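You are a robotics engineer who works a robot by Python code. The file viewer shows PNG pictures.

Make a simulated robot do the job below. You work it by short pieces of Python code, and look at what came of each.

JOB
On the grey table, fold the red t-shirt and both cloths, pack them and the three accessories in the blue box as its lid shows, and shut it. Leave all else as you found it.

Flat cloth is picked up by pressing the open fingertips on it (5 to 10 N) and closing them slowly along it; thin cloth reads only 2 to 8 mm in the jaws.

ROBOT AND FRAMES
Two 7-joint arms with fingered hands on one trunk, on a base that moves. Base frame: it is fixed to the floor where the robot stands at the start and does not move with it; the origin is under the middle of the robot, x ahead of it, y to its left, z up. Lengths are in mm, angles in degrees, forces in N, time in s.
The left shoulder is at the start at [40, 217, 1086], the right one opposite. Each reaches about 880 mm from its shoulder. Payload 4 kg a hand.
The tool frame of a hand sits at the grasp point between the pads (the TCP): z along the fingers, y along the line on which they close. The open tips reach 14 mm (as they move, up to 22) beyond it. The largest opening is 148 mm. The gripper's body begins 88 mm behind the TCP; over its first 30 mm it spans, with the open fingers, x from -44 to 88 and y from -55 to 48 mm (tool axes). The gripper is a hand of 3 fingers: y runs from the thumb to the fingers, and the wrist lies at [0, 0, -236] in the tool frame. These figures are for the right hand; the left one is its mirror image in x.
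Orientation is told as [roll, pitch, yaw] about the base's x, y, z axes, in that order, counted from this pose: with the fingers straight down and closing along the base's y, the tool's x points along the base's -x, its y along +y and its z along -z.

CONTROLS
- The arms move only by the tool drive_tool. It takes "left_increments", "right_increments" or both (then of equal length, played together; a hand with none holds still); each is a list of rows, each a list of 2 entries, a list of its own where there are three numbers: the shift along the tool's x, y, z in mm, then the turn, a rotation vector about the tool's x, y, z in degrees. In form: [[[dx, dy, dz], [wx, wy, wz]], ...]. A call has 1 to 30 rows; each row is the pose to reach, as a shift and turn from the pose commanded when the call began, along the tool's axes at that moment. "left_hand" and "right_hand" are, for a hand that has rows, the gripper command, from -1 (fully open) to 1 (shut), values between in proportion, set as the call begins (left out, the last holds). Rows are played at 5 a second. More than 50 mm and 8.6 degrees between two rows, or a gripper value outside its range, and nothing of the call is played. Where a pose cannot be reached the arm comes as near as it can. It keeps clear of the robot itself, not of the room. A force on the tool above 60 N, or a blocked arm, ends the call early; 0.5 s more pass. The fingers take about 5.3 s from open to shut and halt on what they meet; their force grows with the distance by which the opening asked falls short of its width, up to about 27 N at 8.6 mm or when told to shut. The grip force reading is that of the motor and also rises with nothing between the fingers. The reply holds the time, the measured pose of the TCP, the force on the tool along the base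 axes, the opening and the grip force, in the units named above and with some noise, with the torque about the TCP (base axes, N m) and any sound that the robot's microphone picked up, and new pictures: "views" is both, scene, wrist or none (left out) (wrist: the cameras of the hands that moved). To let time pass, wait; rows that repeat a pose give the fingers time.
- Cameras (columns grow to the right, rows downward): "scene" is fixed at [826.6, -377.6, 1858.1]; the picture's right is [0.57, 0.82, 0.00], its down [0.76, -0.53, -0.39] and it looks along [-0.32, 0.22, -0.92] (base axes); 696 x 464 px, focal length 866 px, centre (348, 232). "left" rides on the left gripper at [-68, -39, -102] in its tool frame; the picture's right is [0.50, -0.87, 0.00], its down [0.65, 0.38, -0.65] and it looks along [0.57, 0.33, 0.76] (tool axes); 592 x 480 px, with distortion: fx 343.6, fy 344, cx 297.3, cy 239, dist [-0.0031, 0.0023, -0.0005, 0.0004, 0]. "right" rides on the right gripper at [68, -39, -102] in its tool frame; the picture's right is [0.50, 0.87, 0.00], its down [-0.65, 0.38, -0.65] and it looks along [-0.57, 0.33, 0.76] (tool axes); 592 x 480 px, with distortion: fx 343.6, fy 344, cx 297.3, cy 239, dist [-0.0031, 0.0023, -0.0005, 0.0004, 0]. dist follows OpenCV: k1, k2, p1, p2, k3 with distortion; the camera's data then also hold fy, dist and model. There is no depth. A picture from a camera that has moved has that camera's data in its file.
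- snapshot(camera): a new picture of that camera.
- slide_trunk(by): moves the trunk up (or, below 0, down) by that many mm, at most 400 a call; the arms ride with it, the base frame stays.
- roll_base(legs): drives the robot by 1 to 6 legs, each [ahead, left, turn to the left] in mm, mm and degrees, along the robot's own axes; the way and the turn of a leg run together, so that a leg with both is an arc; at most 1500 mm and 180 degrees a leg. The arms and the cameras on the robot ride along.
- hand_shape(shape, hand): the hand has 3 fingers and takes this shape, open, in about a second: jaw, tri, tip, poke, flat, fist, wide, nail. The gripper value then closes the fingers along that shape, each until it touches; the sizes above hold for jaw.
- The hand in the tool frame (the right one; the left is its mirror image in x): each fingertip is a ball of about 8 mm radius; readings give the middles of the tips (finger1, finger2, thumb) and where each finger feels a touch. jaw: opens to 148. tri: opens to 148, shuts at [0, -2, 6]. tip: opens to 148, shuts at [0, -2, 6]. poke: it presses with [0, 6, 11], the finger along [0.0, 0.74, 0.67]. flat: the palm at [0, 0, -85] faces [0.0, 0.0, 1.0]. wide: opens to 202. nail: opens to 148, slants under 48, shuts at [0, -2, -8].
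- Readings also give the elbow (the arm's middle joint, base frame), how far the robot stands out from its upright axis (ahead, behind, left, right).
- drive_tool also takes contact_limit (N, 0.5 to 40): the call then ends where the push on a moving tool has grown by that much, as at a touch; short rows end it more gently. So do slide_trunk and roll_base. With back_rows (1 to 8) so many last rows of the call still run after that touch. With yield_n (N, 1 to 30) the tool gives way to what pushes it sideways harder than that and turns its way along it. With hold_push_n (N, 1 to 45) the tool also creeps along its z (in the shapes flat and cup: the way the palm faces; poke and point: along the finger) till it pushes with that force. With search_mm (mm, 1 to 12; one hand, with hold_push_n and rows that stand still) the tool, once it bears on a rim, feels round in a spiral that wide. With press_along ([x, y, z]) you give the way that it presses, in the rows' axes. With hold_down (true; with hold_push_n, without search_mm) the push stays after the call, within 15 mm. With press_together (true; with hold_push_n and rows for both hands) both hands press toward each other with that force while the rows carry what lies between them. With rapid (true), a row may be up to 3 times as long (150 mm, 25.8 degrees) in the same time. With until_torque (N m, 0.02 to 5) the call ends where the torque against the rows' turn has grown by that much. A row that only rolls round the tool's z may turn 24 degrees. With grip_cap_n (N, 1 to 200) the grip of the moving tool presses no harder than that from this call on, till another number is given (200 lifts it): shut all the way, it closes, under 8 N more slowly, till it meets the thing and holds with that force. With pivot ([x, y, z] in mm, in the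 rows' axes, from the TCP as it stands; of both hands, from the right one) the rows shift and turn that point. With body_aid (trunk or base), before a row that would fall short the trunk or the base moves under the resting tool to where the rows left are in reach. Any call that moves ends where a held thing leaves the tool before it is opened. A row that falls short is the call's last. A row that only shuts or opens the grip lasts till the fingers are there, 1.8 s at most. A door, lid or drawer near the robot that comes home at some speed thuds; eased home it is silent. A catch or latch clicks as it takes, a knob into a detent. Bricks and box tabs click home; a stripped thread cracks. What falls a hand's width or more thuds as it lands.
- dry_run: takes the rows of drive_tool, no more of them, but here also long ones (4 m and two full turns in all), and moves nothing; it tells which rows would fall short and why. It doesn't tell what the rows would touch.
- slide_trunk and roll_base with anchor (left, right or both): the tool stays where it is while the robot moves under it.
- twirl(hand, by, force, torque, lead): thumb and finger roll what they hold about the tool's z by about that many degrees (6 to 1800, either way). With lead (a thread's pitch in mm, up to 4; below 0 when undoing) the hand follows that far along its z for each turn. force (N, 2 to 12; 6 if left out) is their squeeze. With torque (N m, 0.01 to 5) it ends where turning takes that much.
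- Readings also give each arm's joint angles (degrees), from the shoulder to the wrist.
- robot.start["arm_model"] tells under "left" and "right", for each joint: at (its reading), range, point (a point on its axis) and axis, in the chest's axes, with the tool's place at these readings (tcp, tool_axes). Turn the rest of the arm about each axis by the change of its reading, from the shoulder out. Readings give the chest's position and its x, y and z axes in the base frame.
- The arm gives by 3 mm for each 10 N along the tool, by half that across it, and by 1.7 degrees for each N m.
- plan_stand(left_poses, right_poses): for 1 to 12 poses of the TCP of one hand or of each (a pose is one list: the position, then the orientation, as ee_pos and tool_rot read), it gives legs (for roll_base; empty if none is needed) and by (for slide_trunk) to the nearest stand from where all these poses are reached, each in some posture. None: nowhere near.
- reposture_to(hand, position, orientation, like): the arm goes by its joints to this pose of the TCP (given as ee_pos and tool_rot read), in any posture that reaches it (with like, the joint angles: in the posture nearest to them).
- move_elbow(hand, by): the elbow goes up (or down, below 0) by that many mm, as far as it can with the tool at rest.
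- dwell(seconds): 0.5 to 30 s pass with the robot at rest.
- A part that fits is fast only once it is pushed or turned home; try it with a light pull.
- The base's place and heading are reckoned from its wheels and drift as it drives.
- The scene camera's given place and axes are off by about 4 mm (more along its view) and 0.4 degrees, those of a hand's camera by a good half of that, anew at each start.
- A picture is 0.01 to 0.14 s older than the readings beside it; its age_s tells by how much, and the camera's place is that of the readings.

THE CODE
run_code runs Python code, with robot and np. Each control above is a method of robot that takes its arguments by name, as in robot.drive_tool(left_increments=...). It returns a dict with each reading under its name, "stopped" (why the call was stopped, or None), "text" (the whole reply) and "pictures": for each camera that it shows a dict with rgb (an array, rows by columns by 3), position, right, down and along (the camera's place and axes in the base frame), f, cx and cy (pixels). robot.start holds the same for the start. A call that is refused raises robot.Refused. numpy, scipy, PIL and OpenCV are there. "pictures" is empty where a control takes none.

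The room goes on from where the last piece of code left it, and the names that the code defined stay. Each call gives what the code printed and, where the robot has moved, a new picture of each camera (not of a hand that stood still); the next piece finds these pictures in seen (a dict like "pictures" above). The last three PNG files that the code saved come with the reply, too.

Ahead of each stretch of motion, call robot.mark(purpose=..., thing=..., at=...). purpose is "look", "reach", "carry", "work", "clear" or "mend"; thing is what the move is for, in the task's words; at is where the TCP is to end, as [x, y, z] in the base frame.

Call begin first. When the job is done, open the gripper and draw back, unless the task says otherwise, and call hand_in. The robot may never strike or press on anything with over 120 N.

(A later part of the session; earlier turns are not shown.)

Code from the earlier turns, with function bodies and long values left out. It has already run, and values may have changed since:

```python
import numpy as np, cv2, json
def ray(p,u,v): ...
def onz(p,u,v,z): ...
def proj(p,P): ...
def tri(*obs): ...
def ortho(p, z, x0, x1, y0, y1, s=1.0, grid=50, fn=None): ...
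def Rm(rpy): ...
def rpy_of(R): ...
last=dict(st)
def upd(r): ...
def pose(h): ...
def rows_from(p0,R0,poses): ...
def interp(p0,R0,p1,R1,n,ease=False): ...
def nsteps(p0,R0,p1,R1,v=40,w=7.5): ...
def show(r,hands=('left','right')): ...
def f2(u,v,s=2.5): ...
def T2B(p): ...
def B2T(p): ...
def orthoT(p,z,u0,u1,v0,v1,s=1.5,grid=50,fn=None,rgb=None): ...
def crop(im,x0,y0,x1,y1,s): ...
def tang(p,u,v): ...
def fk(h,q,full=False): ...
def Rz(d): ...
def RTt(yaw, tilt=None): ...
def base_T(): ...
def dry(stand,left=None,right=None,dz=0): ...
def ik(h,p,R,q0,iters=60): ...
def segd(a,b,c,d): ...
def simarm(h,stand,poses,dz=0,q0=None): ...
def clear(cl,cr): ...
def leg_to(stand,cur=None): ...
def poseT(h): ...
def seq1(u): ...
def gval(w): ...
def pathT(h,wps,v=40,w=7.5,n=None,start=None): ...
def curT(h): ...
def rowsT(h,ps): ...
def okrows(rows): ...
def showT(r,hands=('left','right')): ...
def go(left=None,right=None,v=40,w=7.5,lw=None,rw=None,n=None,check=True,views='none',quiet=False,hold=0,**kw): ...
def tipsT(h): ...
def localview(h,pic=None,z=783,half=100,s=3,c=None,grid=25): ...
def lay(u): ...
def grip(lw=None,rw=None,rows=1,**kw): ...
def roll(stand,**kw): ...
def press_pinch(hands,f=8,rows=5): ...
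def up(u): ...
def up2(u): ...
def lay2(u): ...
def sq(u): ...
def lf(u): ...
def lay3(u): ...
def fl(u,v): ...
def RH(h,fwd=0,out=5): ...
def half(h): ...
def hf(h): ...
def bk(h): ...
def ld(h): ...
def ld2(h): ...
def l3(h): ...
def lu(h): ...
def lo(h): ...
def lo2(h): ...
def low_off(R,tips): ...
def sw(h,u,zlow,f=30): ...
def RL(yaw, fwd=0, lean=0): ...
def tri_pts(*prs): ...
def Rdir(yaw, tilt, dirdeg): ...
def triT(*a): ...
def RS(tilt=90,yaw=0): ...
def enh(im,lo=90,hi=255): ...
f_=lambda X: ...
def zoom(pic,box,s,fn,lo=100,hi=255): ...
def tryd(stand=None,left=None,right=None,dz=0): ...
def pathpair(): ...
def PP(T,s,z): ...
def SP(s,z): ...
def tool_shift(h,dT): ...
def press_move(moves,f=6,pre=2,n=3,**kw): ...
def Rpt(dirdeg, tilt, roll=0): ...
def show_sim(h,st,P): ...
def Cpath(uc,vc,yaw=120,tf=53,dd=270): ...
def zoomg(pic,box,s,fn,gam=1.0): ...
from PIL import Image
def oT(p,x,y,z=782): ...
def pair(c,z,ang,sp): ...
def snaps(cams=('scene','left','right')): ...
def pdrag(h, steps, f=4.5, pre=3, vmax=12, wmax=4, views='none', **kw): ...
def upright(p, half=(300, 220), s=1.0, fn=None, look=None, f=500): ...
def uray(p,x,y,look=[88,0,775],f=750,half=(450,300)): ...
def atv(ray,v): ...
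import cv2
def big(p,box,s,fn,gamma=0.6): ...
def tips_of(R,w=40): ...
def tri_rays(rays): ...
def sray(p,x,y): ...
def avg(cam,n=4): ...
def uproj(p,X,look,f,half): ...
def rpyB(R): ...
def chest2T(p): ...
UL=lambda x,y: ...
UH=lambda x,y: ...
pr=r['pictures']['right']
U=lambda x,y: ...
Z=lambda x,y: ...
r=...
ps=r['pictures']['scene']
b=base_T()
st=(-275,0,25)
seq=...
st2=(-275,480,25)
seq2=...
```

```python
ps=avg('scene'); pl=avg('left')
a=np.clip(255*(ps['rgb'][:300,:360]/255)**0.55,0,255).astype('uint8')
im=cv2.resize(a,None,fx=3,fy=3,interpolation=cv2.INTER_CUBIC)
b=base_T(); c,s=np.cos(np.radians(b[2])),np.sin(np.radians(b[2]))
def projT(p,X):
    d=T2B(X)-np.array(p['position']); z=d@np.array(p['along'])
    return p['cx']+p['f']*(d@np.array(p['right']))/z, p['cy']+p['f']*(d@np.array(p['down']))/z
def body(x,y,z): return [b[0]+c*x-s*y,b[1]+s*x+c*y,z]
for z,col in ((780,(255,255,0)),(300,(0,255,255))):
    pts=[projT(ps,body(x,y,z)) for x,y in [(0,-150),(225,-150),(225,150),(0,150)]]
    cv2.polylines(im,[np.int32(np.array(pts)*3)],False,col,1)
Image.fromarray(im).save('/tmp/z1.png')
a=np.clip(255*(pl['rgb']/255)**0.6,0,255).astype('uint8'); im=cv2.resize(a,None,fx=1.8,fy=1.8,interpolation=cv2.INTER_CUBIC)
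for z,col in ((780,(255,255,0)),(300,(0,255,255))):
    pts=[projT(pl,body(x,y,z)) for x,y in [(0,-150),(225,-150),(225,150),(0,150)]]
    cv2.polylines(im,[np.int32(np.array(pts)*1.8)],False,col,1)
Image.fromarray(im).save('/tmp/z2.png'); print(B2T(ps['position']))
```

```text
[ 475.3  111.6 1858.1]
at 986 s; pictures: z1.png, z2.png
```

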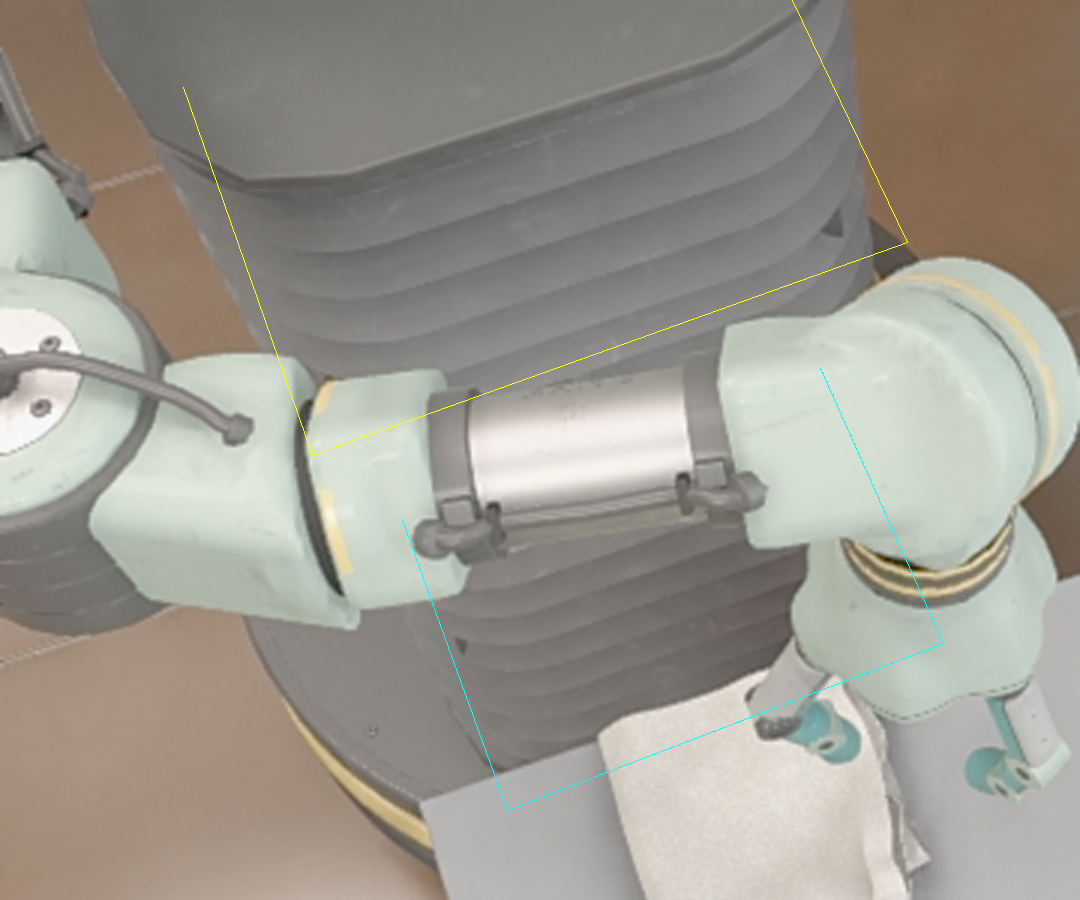

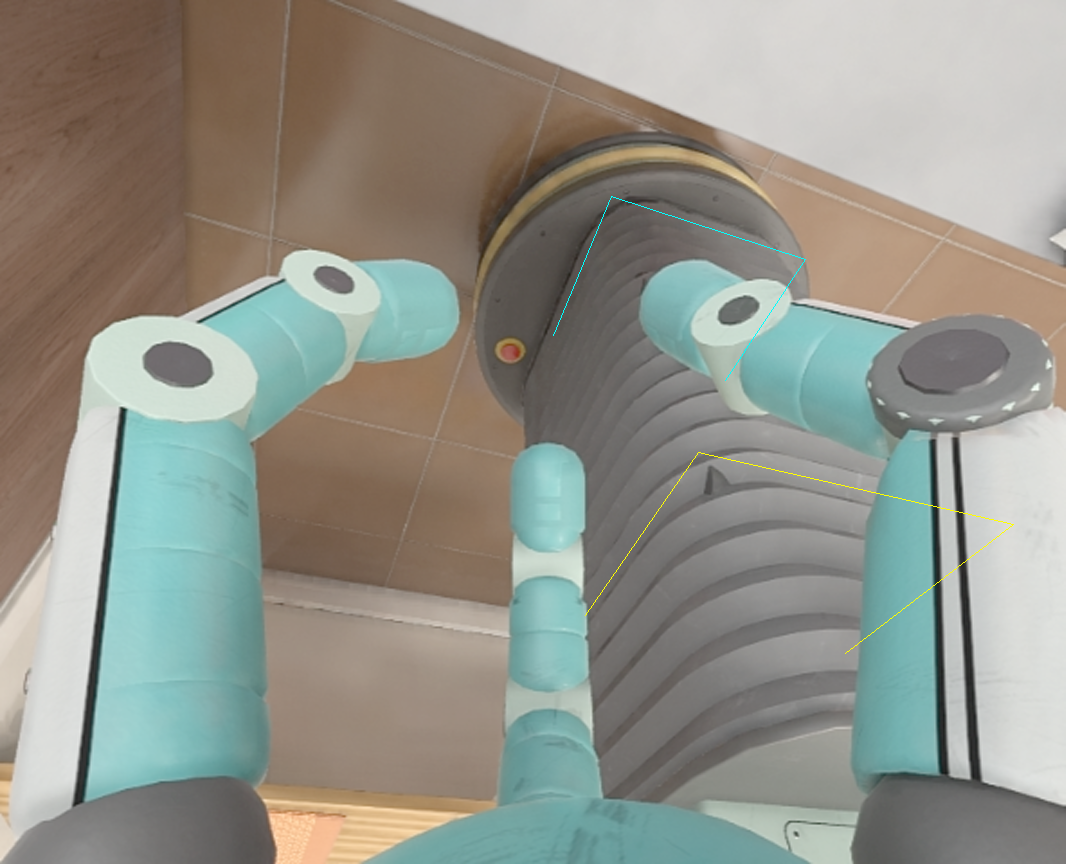

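```python
st=(-300,-10,35); st2=(-278,520,35)
print(tryd(st,right=seq)); 
seq2=[((300,560,1030),RL(90,20)),((440,785,1000),RL(90,42)),((470,785,910),RL(90,45)),((430,785,865),RL(90,47)),((405,785,828),RL(90,50))]
print(tryd(st2,right=seq2)); show_sim('right',st2,seq2)
robot.mark(purpose='reach',thing='red t-shirt',at=T2B([366,130,810]).tolist())
r=roll(st)
print(poseT('right')[0],poseT('left')[0])
```

```text
every row is in reach
every row is in reach
     [ 300  560 1030] [122, 50, -104, 111, -126, 116, 54] 0.3 elb [211, 282, 1225] wr [219, 560, 1251]
     [ 440  785 1000] [105, 15, -106, 62, -142, 96, 55] 0.0 elb [204, 517, 1183] wr [282, 785, 1175]
     [470 785 910] [95, 14, -107, 58, -148, 87, 63] 0.0 elb [211, 525, 1120] wr [303, 785, 1077]
     [430 785 865] [93, 15, -111, 69, -155, 91, 74] 0.0 elb [214, 520, 1104] wr [258, 785, 1026]
     [405 785 828] [90, 14, -114, 74, -162, 93, 82] 0.1 elb [211, 527, 1085] wr [224, 785, 979]
t 988.5 stopped: None
  left [-161.7  505.2  998.5] [-1.4  2.1 82.7] F [ 1.2  0.7 -1. ] w 44.3 g 0.0 q [ 138.   62. -125.  113. -101.  108.  -32.] elb [-448.  531. 1223.]
  right [ 84.9 324.5 905.7] [-3.1 -0.3 32.3] F [ 1.4  0.3 -1.3] w 51.3 g 0.1 q [  94.    1.  -87.   76. -129.  120.  127.] elb [ 140.   60. 1122.]
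base [-300.8   -8.1   33.8]
[ 84.9 324.5 905.7] [-161.7  505.2  998.5]
at 989 s; pictures: scene, right, left
```

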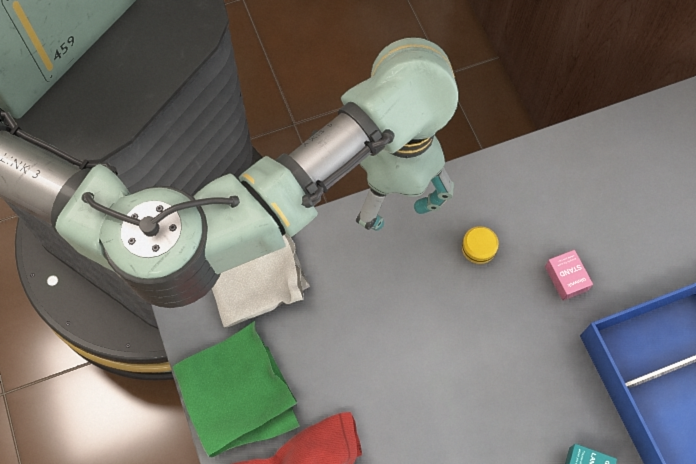

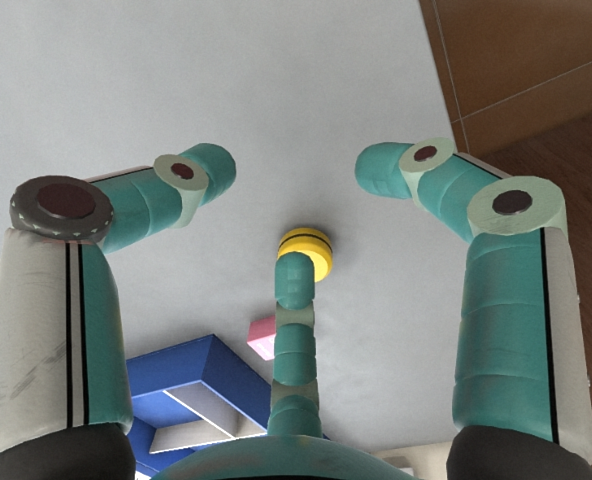

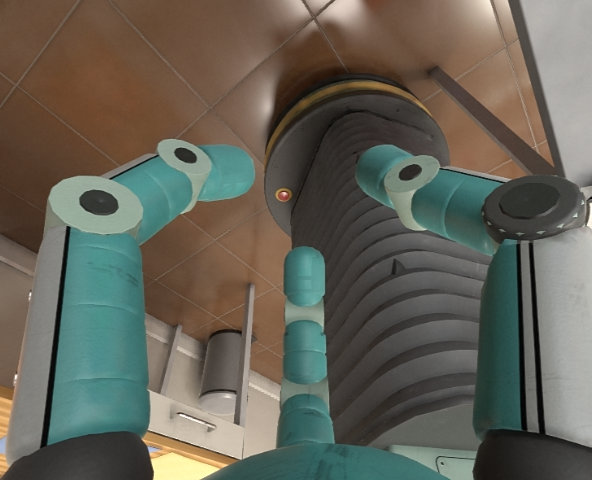

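```python
def bodyT(x,y,z):
    b=base_T(); c,s=np.cos(np.radians(b[2])),np.sin(np.radians(b[2])); return (b[0]+c*x-s*y,b[1]+s*x+c*y,z)
def toBody(p):
    b=base_T(); c,s=np.cos(np.radians(b[2])),np.sin(np.radians(b[2])); d=np.array(p[:2])-b[:2]; return np.array([c*d[0]+s*d[1],-s*d[0]+c*d[1],p[2]]).round(0)
hd=base_T()[2]
Lpark=[(bodyT(390,350,850),Rdir(hd+45,15,hd+180)),(bodyT(300,345,620),Rdir(hd+45,30,hd+180)),(bodyT(170,335,440),Rdir(hd+45,25,hd+180))]
print(tryd(None,left=Lpark))
for q,e,pts in simarm('left',base_T(),Lpark): print(np.round(q),round(e,1),[toBody(p).tolist() for p in pts[1:]])
```

```text
left hand would fall short: row 2, 3 (row 2: joint 5 at its end (1 is at the shoulder); short by 122.0 mm and 7.0 degrees; another posture of the arm reaches the last pose; with body_aid the robot looks for a place from which the rows are in reach)
[ 121.   74. -131.  134. -128.   82.   -7.] 0.2 [[160.0, 563.0, 1141.0], [329.0, 350.0, 1078.0], [390.0, 350.0, 850.0]]
[  55.   74. -117.  142. -162.   78.   30.] 265.2 [[138.0, 563.0, 1011.0], [180.0, 323.0, 874.0], [149.0, 320.0, 640.0]]
[  56.   20. -145.  125. -162.   92.   94.] 319.6 [[321.0, 327.0, 880.0], [144.0, 149.0, 758.0], [94.0, 234.0, 544.0]]
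at 989 s; pictures: scene
```

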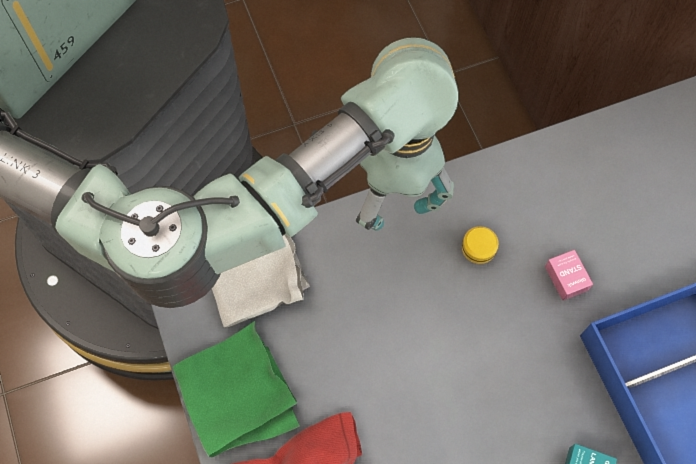

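```python
def jnts(h): return np.array([v for k,v in last.items() if h in k and 'joint' in k and 'allow' not in k][0],float)
def fkT(h,q):
    p,R=fk(h,np.array(q,float)); A=np.array(last['chest axes'],float); o=T2B([0,0,0]); M=np.column_stack([T2B(e)-o for e in np.eye(3)])
    return chest2T(p), M.T@A.T@R
qa=jnts('left'); print(qa, fkT('left',qa)[0].round(0), np.abs(fkT('left',qa)[1]-poseT('left')[1]).max())
o=fk('left',qa,True); print(len(o),[np.shape(x) for x in o])
for qp in ([-25,14,-5,55,-90,15,-30],[-30,16,-10,65,-90,0,-30],[-20,15,-60,50,-90,30,-30]):
    qp=np.array(qp,float); p,R=fkT('left',qp)
    sol=simarm('left',base_T(),[(p,R)],q0=qp)
    print(qp,[toBody(x).tolist() for x in sol[0][2][1:]])
    print('   ',[fkT('left',qa+(qp-qa)*t)[0].round(0).tolist() for t in np.linspace(0,1,7)])
```

```text
[ 137.9   62.5 -124.9  113.  -100.7  108.   -31.8] [-166.  504. 1001.] 0.0044840139577517375
4 [(3,), (3, 3), (7, 3), (7, 3)]
[-25.  14.  -5.  55. -90.  15. -30.] [[-83.0, 301.0, 759.0], [27.0, 330.0, 504.0], [135.0, 294.0, 298.0]]
    [[-166.0, 504.0, 1001.0], [-44.0, 480.0, 943.0], [59.0, 425.0, 865.0], [120.0, 381.0, 772.0], [110.0, 377.0, 638.0], [-32.0, 380.0, 450.0], [-352.0, 311.0, 297.0]]
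[-30.  16. -10.  65. -90.   0. -30.] [[-104.0, 328.0, 776.0], [16.0, 313.0, 525.0], [145.0, 305.0, 328.0]]
    [[-166.0, 504.0, 1001.0], [-45.0, 475.0, 931.0], [54.0, 410.0, 846.0], [112.0, 355.0, 756.0], [102.0, 348.0, 635.0], [-35.0, 363.0, 465.0], [-350.0, 326.0, 328.0]]
[-20.  15. -60.  50. -90.  30. -30.] [[-69.0, 285.0, 751.0], [-61.0, 177.0, 493.0], [-122.0, 16.0, 332.0]]
    [[-166.0, 504.0, 1001.0], [-86.0, 495.0, 899.0], [-33.0, 443.0, 761.0], [-29.0, 351.0, 611.0], [-86.0, 230.0, 473.0], [-212.0, 91.0, 369.0], [-411.0, -62.0, 332.0]]
at 989 s; pictures: none, as the robot has not moved
```

```python
def jpath(h,qs,n=4):
    out=[]
    for a,b in zip(qs[:-1],qs[1:]):
        for t in np.linspace(0,1,n+1)[1:]: out.append(np.array(a)+(np.array(b)-np.array(a))*t)
    return out
qs=[qa,[70,66,-105,95,-100,75,-30],[5,45,-55,70,-95,35,-30],[-25,17,-12,58,-90,10,-30]]
Lpark=[]
for q in jpath('left',qs,3):
    p,R=fkT('left',q); Lpark.append((p,R))
    s=simarm('left',base_T(),[(p,R)],q0=q)[0][2]
    print(q.round(0),'elb',s[1].round(0),'tcp',p.round(0),'body',toBody(s[1]),toBody(p))
print(tryd(None,left=Lpark))
```

```text
[ 115.   64. -118.  107. -100.   97.  -31.] elb [-424.  557. 1158.] tcp [-146.  514.  892.] body [ 212.  538. 1158.] [419. 348. 892.]
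[  93.   65. -112.  101. -100.   86.  -31.] elb [-419.  563. 1090.] tcp [-161.  512.  772.] body [ 219.  540. 1090.] [405. 355. 772.]
[  70.   66. -105.   95. -100.   75.  -30.] elb [-436.  555. 1027.] tcp [-218.  497.  653.] body [ 201.  543. 1027.] [350. 374. 653.]
[ 48.  59. -88.  87. -98.  62. -30.] elb [-423.  534.  952.] tcp [-176.  462.  570.] body [200. 519. 952.] [366. 321. 570.]
[ 27.  52. -72.  78. -97.  48. -30.] elb [-442.  488.  877.] tcp [-172.  419.  484.] body [159. 491. 877.] [345. 284. 484.]
[  5.  45. -55.  70. -95.  35. -30.] elb [-490.  419.  821.] tcp [-231.  381.  398.] body [ 81. 461. 821.] [275. 284. 398.]
[ -5.  36. -41.  66. -93.  27. -30.] elb [-503.  357.  785.] tcp [-215.  356.  371.] body [ 35. 416. 785.] [274. 255. 371.]
[-15.  26. -26.  62. -92.  18. -30.] elb [-523.  285.  765.] tcp [-249.  339.  338.] body [-21. 367. 765.] [236. 260. 338.]
[-25.  17. -12.  58. -90.  10. -30.] elb [-544.  208.  763.] tcp [-340.  313.  305.] body [-82. 315. 763.] [146. 288. 305.]
every row is in reach
at 989 s; pictures: scene
```

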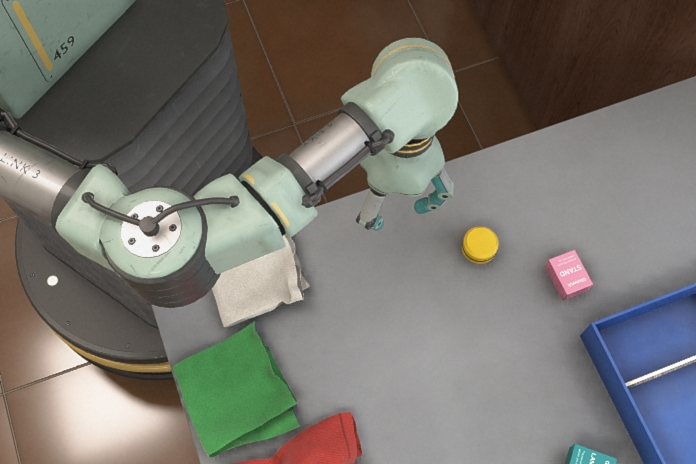

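```python
qs=[qa,[70,66,-105,98,-100,75,-30],[0,46,-55,82,-95,35,-30],[-45,20,-10,80,-90,10,-30]]
Lpark=[fkT('left',q) for q in jpath('left',qs,3)]
print([toBody(p).tolist() for p,R in Lpark][-4:])
R_=[((200,230,930),RL(15)),((330,125,915),RL(0))]
print(tryd(None,left=Lpark,right=R_))
r=go(left=Lpark,right=R_,lw=20,rw=100,v=45,w=8,views='both')
print(toBody(B2T(last['left_elbow'])) if 'left_elbow' in last else [k for k in last if 'elbow' in k], last['stands out'])
pr=r['pictures']['right']
Image.fromarray(localview('right',pr,half=130,s=3.4,c=(366,105),z=795)).save('/tmp/z1.png')
```

```text
[[230.0, 211.0, 432.0], [204.0, 180.0, 414.0], [151.0, 200.0, 393.0], [50.0, 263.0, 378.0]]
EXC give rows for one hand, or as many for the one as for the other
Traceback (most recent call last):
  File "code340", line 6, in <module>
    r=go(left=Lpark,right=R_,lw=20,rw=100,v=45,w=8,views='both')
  File "code16", line 45, in go
    if 'fall short' in t: raise RuntimeError('DRY: '+t)
                          ^^^^^^^^^^^^^^^^^^^^^^^^^^^^^
RuntimeError: DRY: left hand would fall short: row 18, 19, 20, 21 (row 18: the arm would meet the robot's body; short by 17.0 mm and 6.0 degrees; another posture of the arm reaches the last pose; with body_aid the robot looks for a place from which the rows are in reach)
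left fingertips at the last pose, as now bent (base frame): [[-20.0, -45.0, 357.0], [17.0, -70.0, 383.0], [18.0, -18.0, 380.0]]
right fingertips at the last pose, as now bent (base frame): [[664.0, -306.0, 909.0], [720.0, -321.0, 909.0], [681.0, -362.0, 909.0]]
at 989 s; pictures: scene
```

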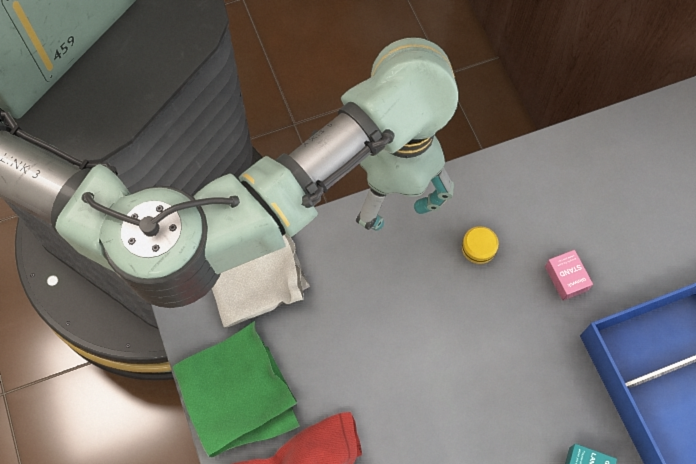

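```python
qs=[qa,[70,68,-103,95,-100,75,-30],[5,50,-45,75,-95,35,-30],[-42,24,-4,78,-90,5,-30]]
Lpark=[fkT('left',q) for q in jpath('left',qs,3)]
print([toBody(p).tolist() for p,R in Lpark]); print([p.round(0).tolist() for p,R in Lpark])
r=go(left=Lpark,right=R_,lw=20,rw=100,v=45,w=8,views='both')
print([ (k,toBody(B2T(last[k]))) for k in last if 'elbow' in k], last['stands out'])
pr=r['pictures']['right']
Image.fromarray(localview('right',pr,half=130,s=3.4,c=(366,105),z=795)).save('/tmp/z1.png')
```

```text
[[420.0, 349.0, 895.0], [409.0, 360.0, 778.0], [358.0, 385.0, 663.0], [390.0, 336.0, 598.0], [394.0, 310.0, 532.0], [357.0, 334.0, 460.0], [306.0, 302.0, 426.0], [227.0, 317.0, 398.0], [105.0, 372.0, 386.0]]
[[-146.0, 516.0, 895.0], [-161.0, 518.0, 778.0], [-218.0, 511.0, 663.0], [-163.0, 488.0, 598.0], [-145.0, 468.0, 532.0], [-190.0, 468.0, 460.0], [-214.0, 413.0, 426.0], [-288.0, 381.0, 398.0], [-420.0, 359.0, 386.0]]
t 994.5 stopped: None
  left [-420.4  358.   386.9] [-26.3  22.2 156.3] F [ 0.1  3.  -0.2] w 19.7 g 0.0 q [-42.  27.  -8.  78. -49.   2. -66.] elb [-642.  215.  830.]
  right [329.9 125.2 914.9] [ 0.1  0.  -0. ] F [ 1.6  0.5 -1.7] w 97.2 g 0.1 q [  95.   33.  -88.   72. -128.  118.  123.] elb [ 217. -131. 1122.]
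[('left_elbow', array([-160.,  375.,  830.])), ('right_elbow', array([ 362., -391., 1122.]))] [680.0, 280.0, 490.0, 460.0]
at 995 s; pictures: scene, right, left, z1.png
```

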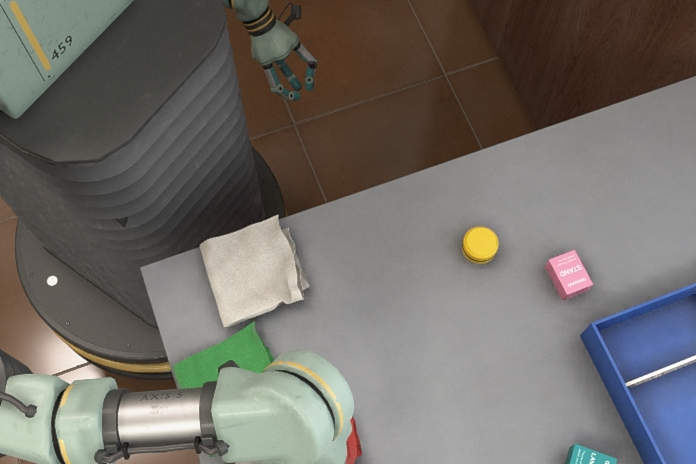

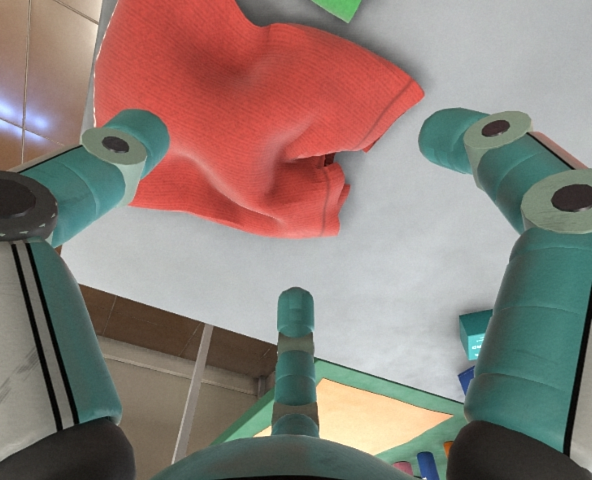

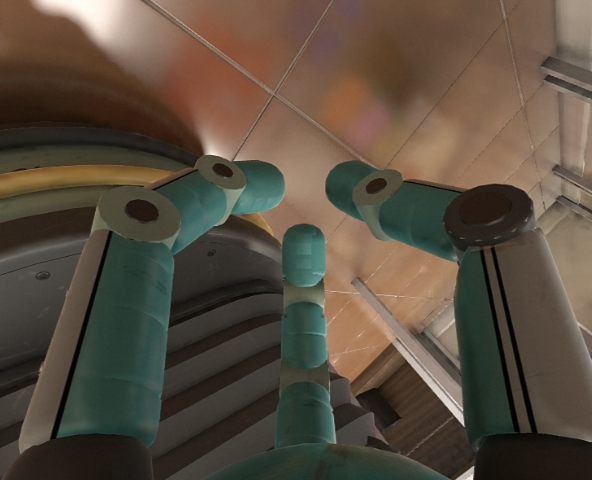

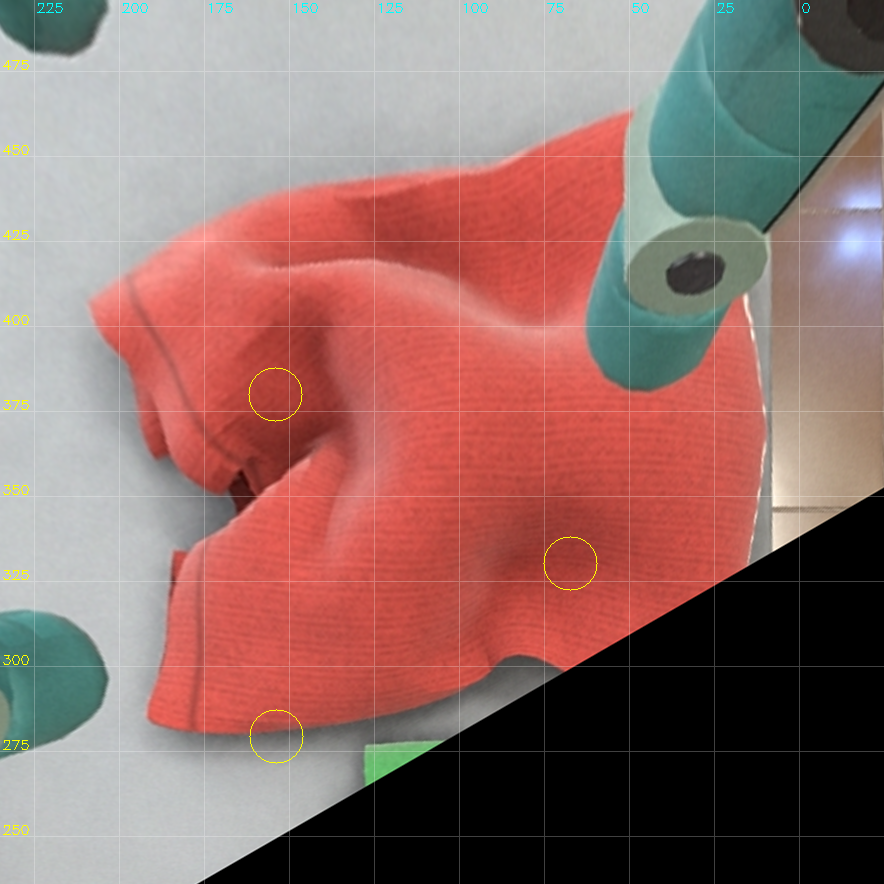

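```python
robot.mark(purpose='work',thing='red t-shirt',at=T2B([370,60,803]).tolist())
r=go(right=[((364,120,860),RL(50)),((366,120,809),RL(60))],v=22,w=8,views='wrist')
print(tipsT('right'))
r=pdrag('right',[(4,-62,0)],f=4.5,pre=5,vmax=8,views='wrist')
print(tipsT('right'))
Image.fromarray(localview('right',r['pictures']['right'],half=130,s=3.4,c=(370,50),z=792)).save('/tmp/z1.png')
```

```text
t 997.1 stopped: None
  right [365.9 120.2 809.3] [ 0.3 -0.2 59.9] F [ 1.   0.1 -0.8] w 97.2 g 0.1 q [  87.   31.  -94.   61. -120.  101.   63.] elb [ 216. -117. 1075.]
[array([315.7,  90.8, 803.6]), array([366.1, 178.2, 803.4]), array([416.3,  91.5, 803.3])]
t 1000.2 stopped: None
  right [369.5  60.3 800.6] [-0.2 -0.4 60. ] F [0.7 1.8 4.7] w 99.9 g 0.0 q [  86.   40.  -94.   70. -121.   99.   64.] elb [ 219. -176. 1072.]
[array([319.5,  30.8, 794.4]), array([369.7, 118.2, 794.7]), array([420. ,  31.6, 795.1])]
at 1000 s; pictures: scene, right, z1.png
```

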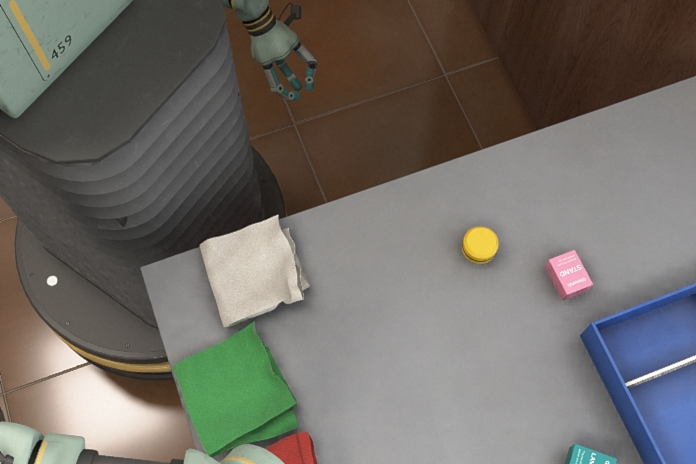

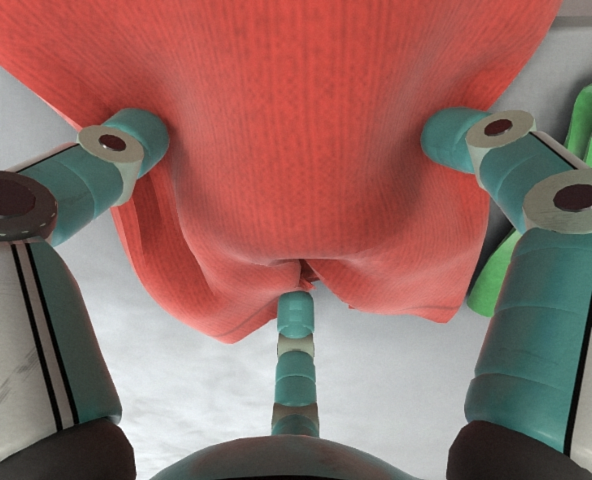

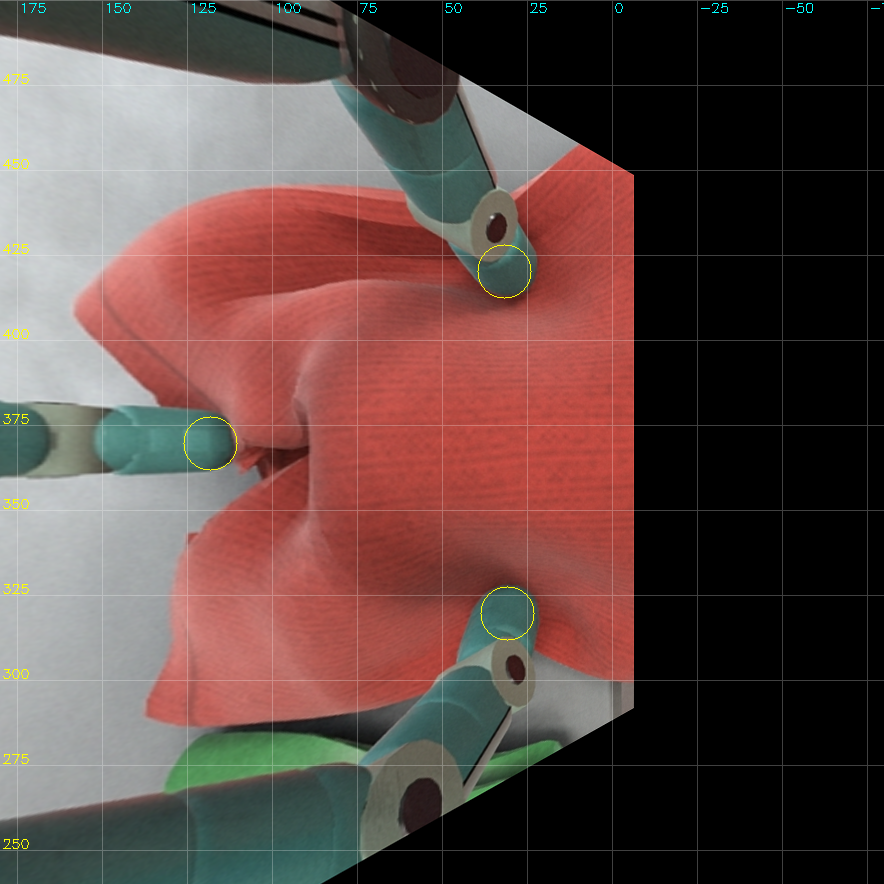

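```python
robot.mark(purpose='reach',thing='red t-shirt',at=T2B([378,-110,780]).tolist())
p=poseT('right')[0]
r=go(right=[((p[0],p[1],850),RL(58)),((372,10,900),Rpt(115,22)),((376,-85,880),RS(58))],v=35,w=8,views='wrist')
pr0=r['pictures']['right']
upright(pr0,(450,300),fn='/tmp/z2.png',look=[378,0,785],f=650)
seq=[((378,-115,810),RS(80)),((378,-115,780),RS(90))]
print(tryd(None,right=seq))
r=go(right=seq,v=30,w=8,views='both')
pr=r['pictures']['right']
upright(pr,(450,300),fn='/tmp/z1.png',look=[378,0,775],f=650)
```

```text
t 1004.4 stopped: None
  right [376.9 -87.1 877.2] [57.9  0.1  0.1] F [ 2.4 -0.2 -3.6] w 100.2 g 0.1 q [ 52.  78. -59.  77. -59.  70.  82.] elb [ 126. -405. 1042.]
every row is in reach
t 1005.9 stopped: None
  right [ 377.6 -116.7  777.1] [89.9  0.6 -0.1] F [ 3.5 -0.2 -4. ] w 100.2 g 0.1 q [ 36.  55. -54.  29. -39. 110.  25.] elb [ 136. -320.  919.]
at 1006 s; pictures: scene, right, z2.png, z1.png
```

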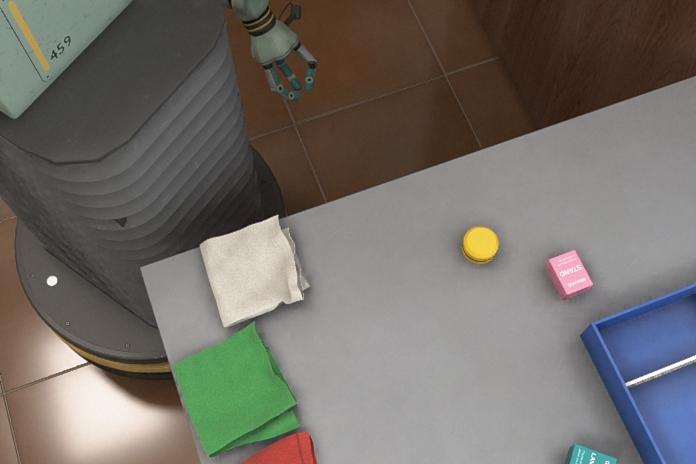

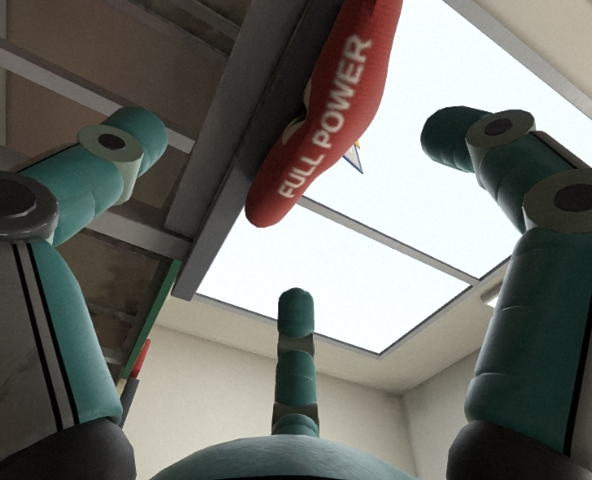

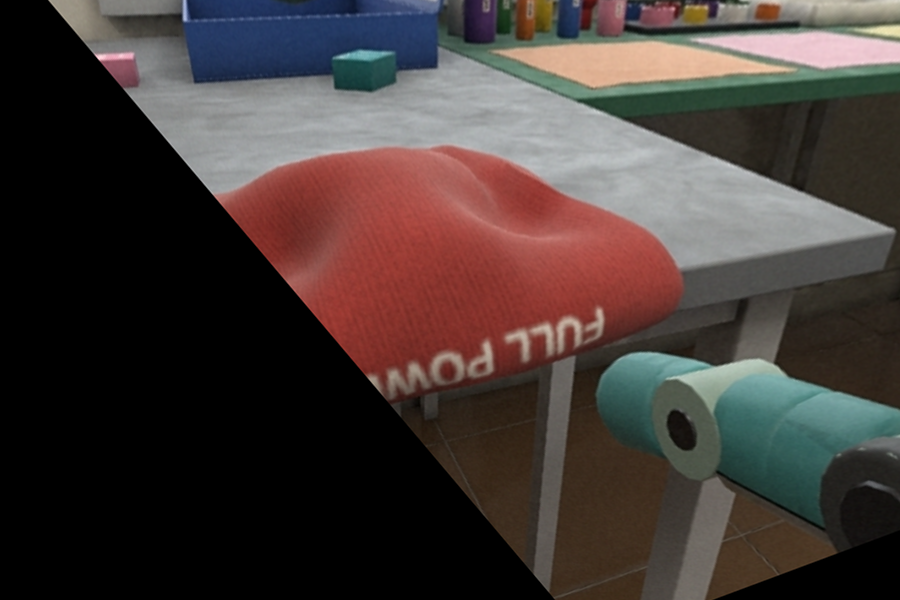

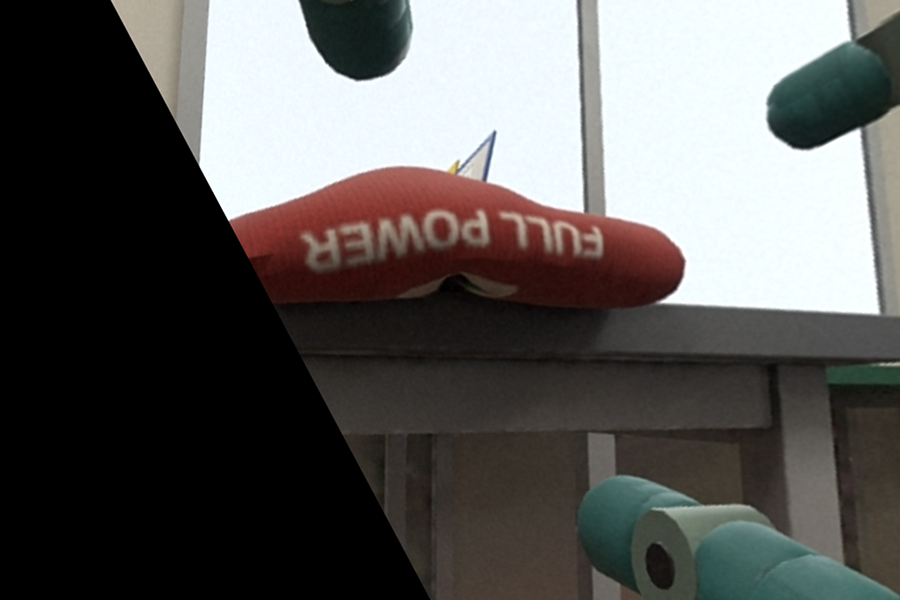

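```python
UL=lambda x,y:uray(pr,x,y,look=[378,0,775],f=650); UH=lambda x,y:uray(pr0,x,y,look=[378,0,785],f=650)
F_=tri_rays([UL(602,228),UH(604,311)]); P_=tri_rays([UL(485,222),UH(491,345)]); W_=tri_rays([UL(400,237),UH(395,388)]); E_=tri_rays([UL(684,262),UH(683,288)])
print(F_,P_,W_,E_)
print('R',atv(UL(303,250),P_[0][1]),'near end',[atv(sray(r['pictures']['scene'],x,y),v) for x,y,v in [(237,462,20)]])
print('top',atv(UL(405,167),0),atv(UL(405,167),40),'under',atv(UL(560,305),-30),atv(UL(400,298),-30))
```

```text
(array([416.6, -39.6, 794.3]), [0.1, 0.1]) (array([375.7, -42.6, 792. ]), [0.2, 0.2]) (array([347.1, -44.6, 784.7]), [1.9, 1.9]) (array([458. , -26.1, 788.7]), [0.2, 0.2])
R [322.7 -42.6 779.7] near end [array([234. ,  20. , 481.8])]
top [361.    0.  822.7] [370.6  40.  838.1] under [406.  -30.  770.2] [352.7 -30.  769.9]
at 1006 s; pictures: none, as the robot has not moved
```

```python
r=go(right=[((372,-70,803),RS(90)),((371.5,-12,803),RS(90))],v=22,views='wrist')
print(tipsT('right'))
upright(r['pictures']['right'],(450,300),fn='/tmp/z2.png',look=[371,0,795],f=520)
robot.mark(purpose='work',thing='red t-shirt',at=T2B([371,-14,798]).tolist())
r=grip(None,0,rows=3,views='wrist')
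print(tipsT('right'))
upright(r['pictures']['right'],(450,300),fn='/tmp/z1.png',look=[371,0,795],f=520)
```

```text
t 1007.6 stopped: None
  right [371.6 -13.8 799.6] [89.8  0.6 -0.1] F [ 3.5 -0.9 -3.5] w 100.2 g 0.0 q [ 34.  57. -50.  55. -29.  79.  42.] elb [ 131. -332.  923.]
[array([321.3,  -7.9, 828.7]), array([422.1,  -7.5, 827.9]), array([371.4,  -8.3, 741.5])]
t 1012.0 stopped: None
  right [371.6 -14.  799.7] [89.8  0.6 -0.1] F [ 3.4 -0.6 -3.2] w 8.1 g 27.3 q [ 34.  57. -50.  55. -29.  79.  42.] elb [ 131. -332.  923.]
[array([360.5,  -8.3, 806.3]), array([381.5,  -9.2, 805.1]), array([371.8,  -8.3, 788.7])]
at 1012 s; pictures: scene, right, z2.png, z1.png
```

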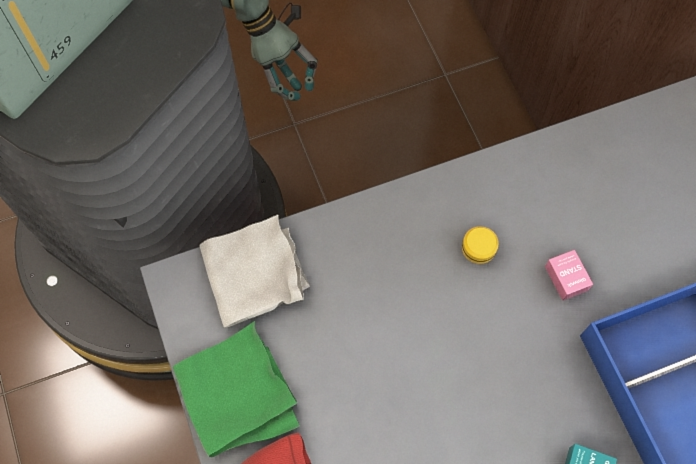

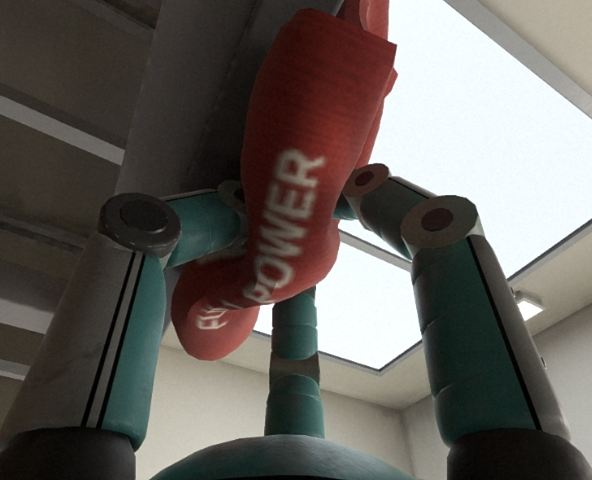

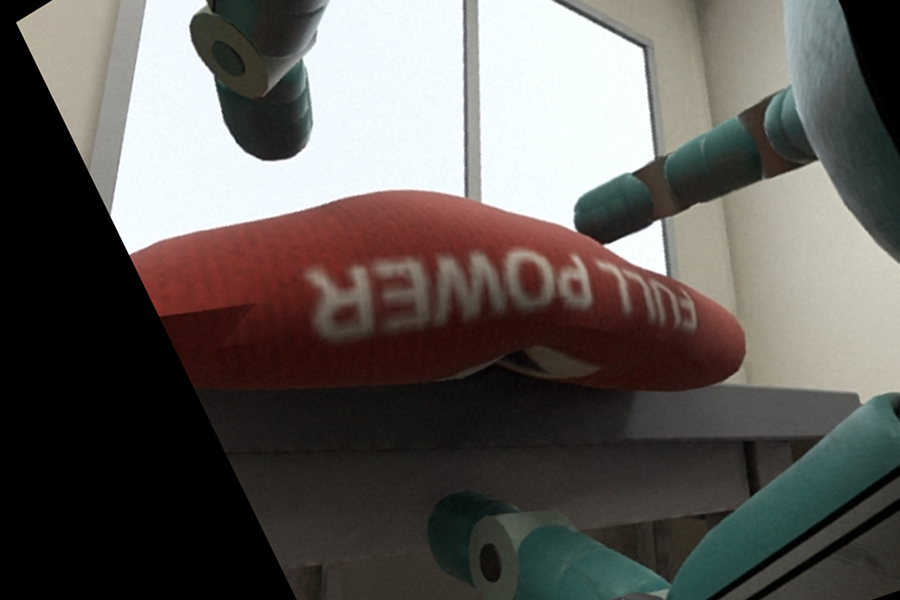

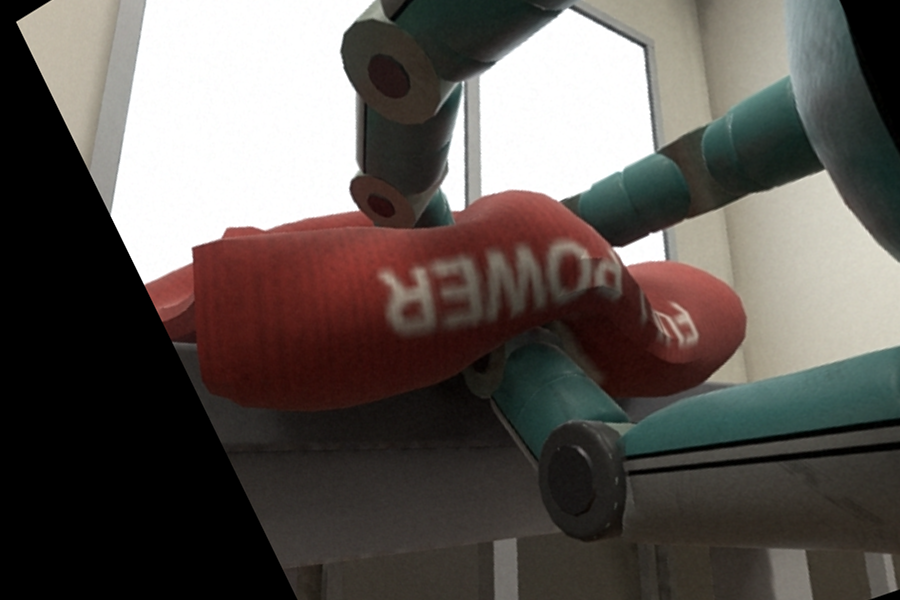

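```python
robot.mark(purpose='carry',thing='red t-shirt',at=T2B([405,785,828]).tolist())
seq=[((371,0,850),RS(66)),((371,45,912),RS(35)),((366,95,965),RS(8)),((345,130,1005),RL(15,3)),((300,190,1015),RL(55,14)),((280,230,1015),RL(89,22))]
print(tryd(None,right=seq))
r=go(right=seq,v=22,w=6,hold=2,views='both')
zoom(r['pictures']['scene'],(180,200,580,464),2.3,'/tmp/z1.png',0)
```

```text
every row is in reach
t 1020.3 stopped: None
  right [ 280.9  230.2 1012.1] [-21.6   0.   89.2] F [ 1.3  0.5 -1.8] w 8.1 g 27.1 q [ 117.   17. -110.   78. -116.  103.   61.] elb [ 165.  -49. 1246.]
at 1020 s; pictures: scene, right, z1.png
```

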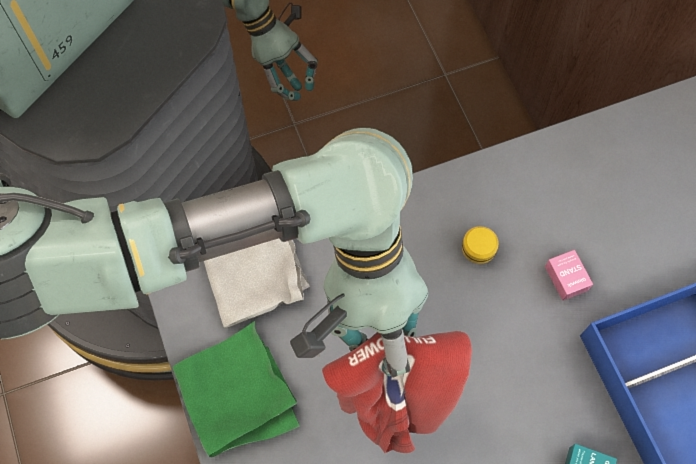

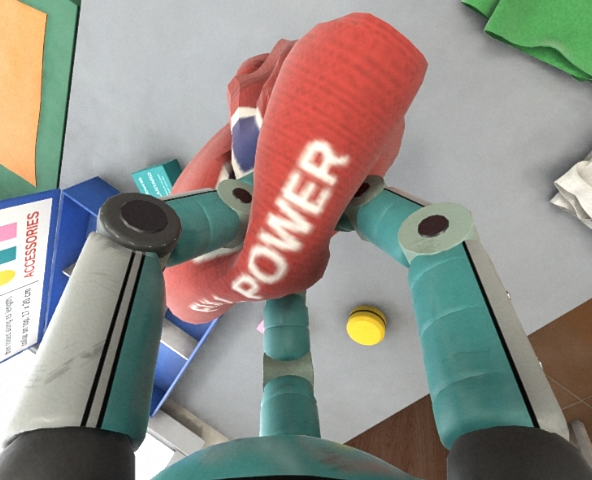

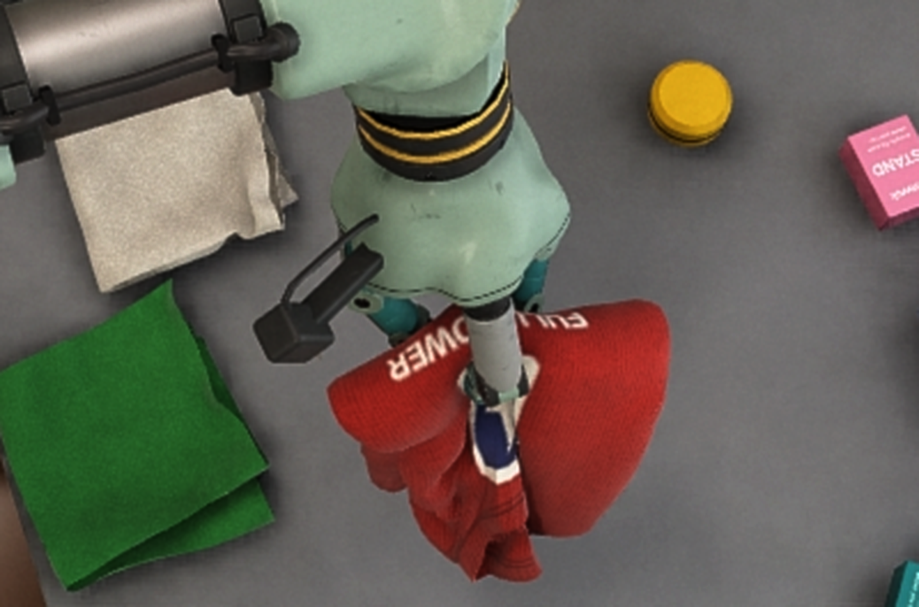

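```python
qa=jnts('left'); print(qa)
for qp in ([-52,22,-6,72,-49,2,-66],[-56,22,-6,76,-49,2,-66]):
    p,R=fkT('left',qp); s=simarm('left',base_T(),[(p,R)],q0=np.array(qp,float))[0][2]
    cam=p+R@np.array([-68,-39,-102]); pts=[s[1],s[2],p,cam]
    print(qp,[toBody(x).tolist() for x in pts],[round(float(toBody(x)[:2]@[np.sin(np.radians(35)),np.cos(np.radians(35))])) for x in pts])
qp=[-52,22,-6,72,-49,2,-66]
r=go(left=[fkT('left',q) for q in jpath('left',[qa,qp],2)],v=35,w=8)
p,R=poseT('left'); pts=[B2T(last['left_elbow']),p-236*R[:,2],p,p+R@np.array([-68,-39,-102])]
print([toBody(x).tolist() for x in pts],[round(float(toBody(x)[:2]@[np.sin(np.radians(35)),np.cos(np.radians(35))])) for x in pts], last['stands out'])
```

```text
[-41.9  26.5  -7.9  77.7 -49.1   1.7 -65.9]
[-52, 22, -6, 72, -49, 2, -66] [[-210.0, 344.0, 860.0], [-148.0, 369.0, 589.0], [-69.0, 367.0, 367.0], [-120.0, 444.0, 456.0]] [161, 217, 261, 295]
[-56, 22, -6, 76, -49, 2, -66] [[-226.0, 344.0, 878.0], [-165.0, 361.0, 606.0], [-87.0, 354.0, 384.0], [-137.0, 433.0, 471.0]] [152, 201, 240, 276]
t 1025.0 stopped: None
  left [-561.5  259.2  366.6] [-14.4  13.6 165.5] F [-0.3  1.6 -0.3] w 19.7 g 0.0 q [-52.  22.  -5.  72. -50.   3. -66.] elb [-670.  161.  860.]
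[[-213.0, 346.0, 860.0], [-148.0, 368.0, 589.0], [-68.0, 367.0, 367.0], [-120.0, 444.0, 456.0]] [161, 217, 262, 295] [660.0, 280.0, 480.0, 370.0]
at 1025 s; pictures: scene, left
```

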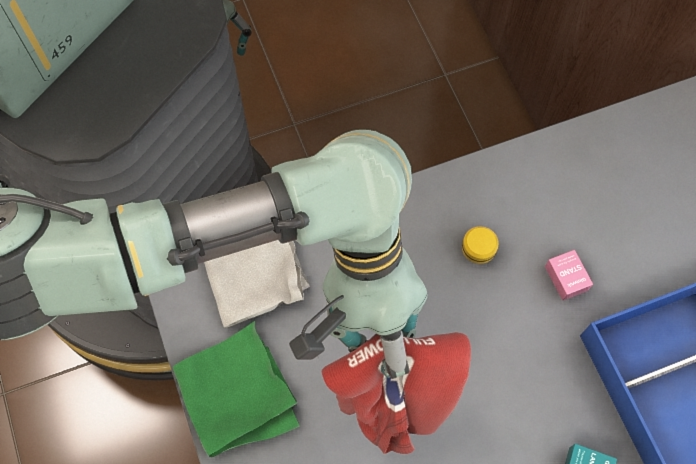

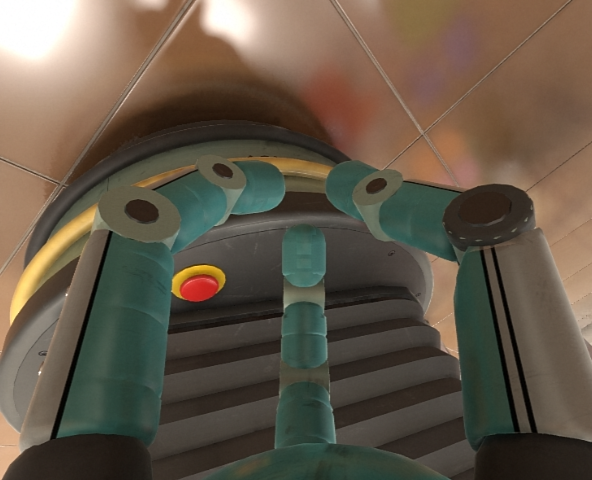

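```python
r=roll((-283,510,35))
print(poseT('right')[0])
S=snaps(('right','scene'))
Image.fromarray(S['right']['rgb']).save('/tmp/s_right.png')
```

```text
t 1030.6 stopped: None
  left [-547.8  765.5  366.5] [-14.4  13.6 166.5] F [-0.4  2.5  0. ] w 19.7 g 0.1 q [-52.  22.  -5.  72. -50.   3. -66.] elb [-654.  666.  861.]
  right [ 296.5  750.1 1011.1] [-21.6  -0.   90.2] F [ 1.9  0.5 -2.6] w 8.1 g 27.0 q [ 117.   17. -110.   78. -116.  102.   61.] elb [ 185.  469. 1245.]
base [-279.5  502.9   35. ]
[ 296.5  750.1 1011.1]
at 1031 s; pictures: scene, right, left, s_right.png
```

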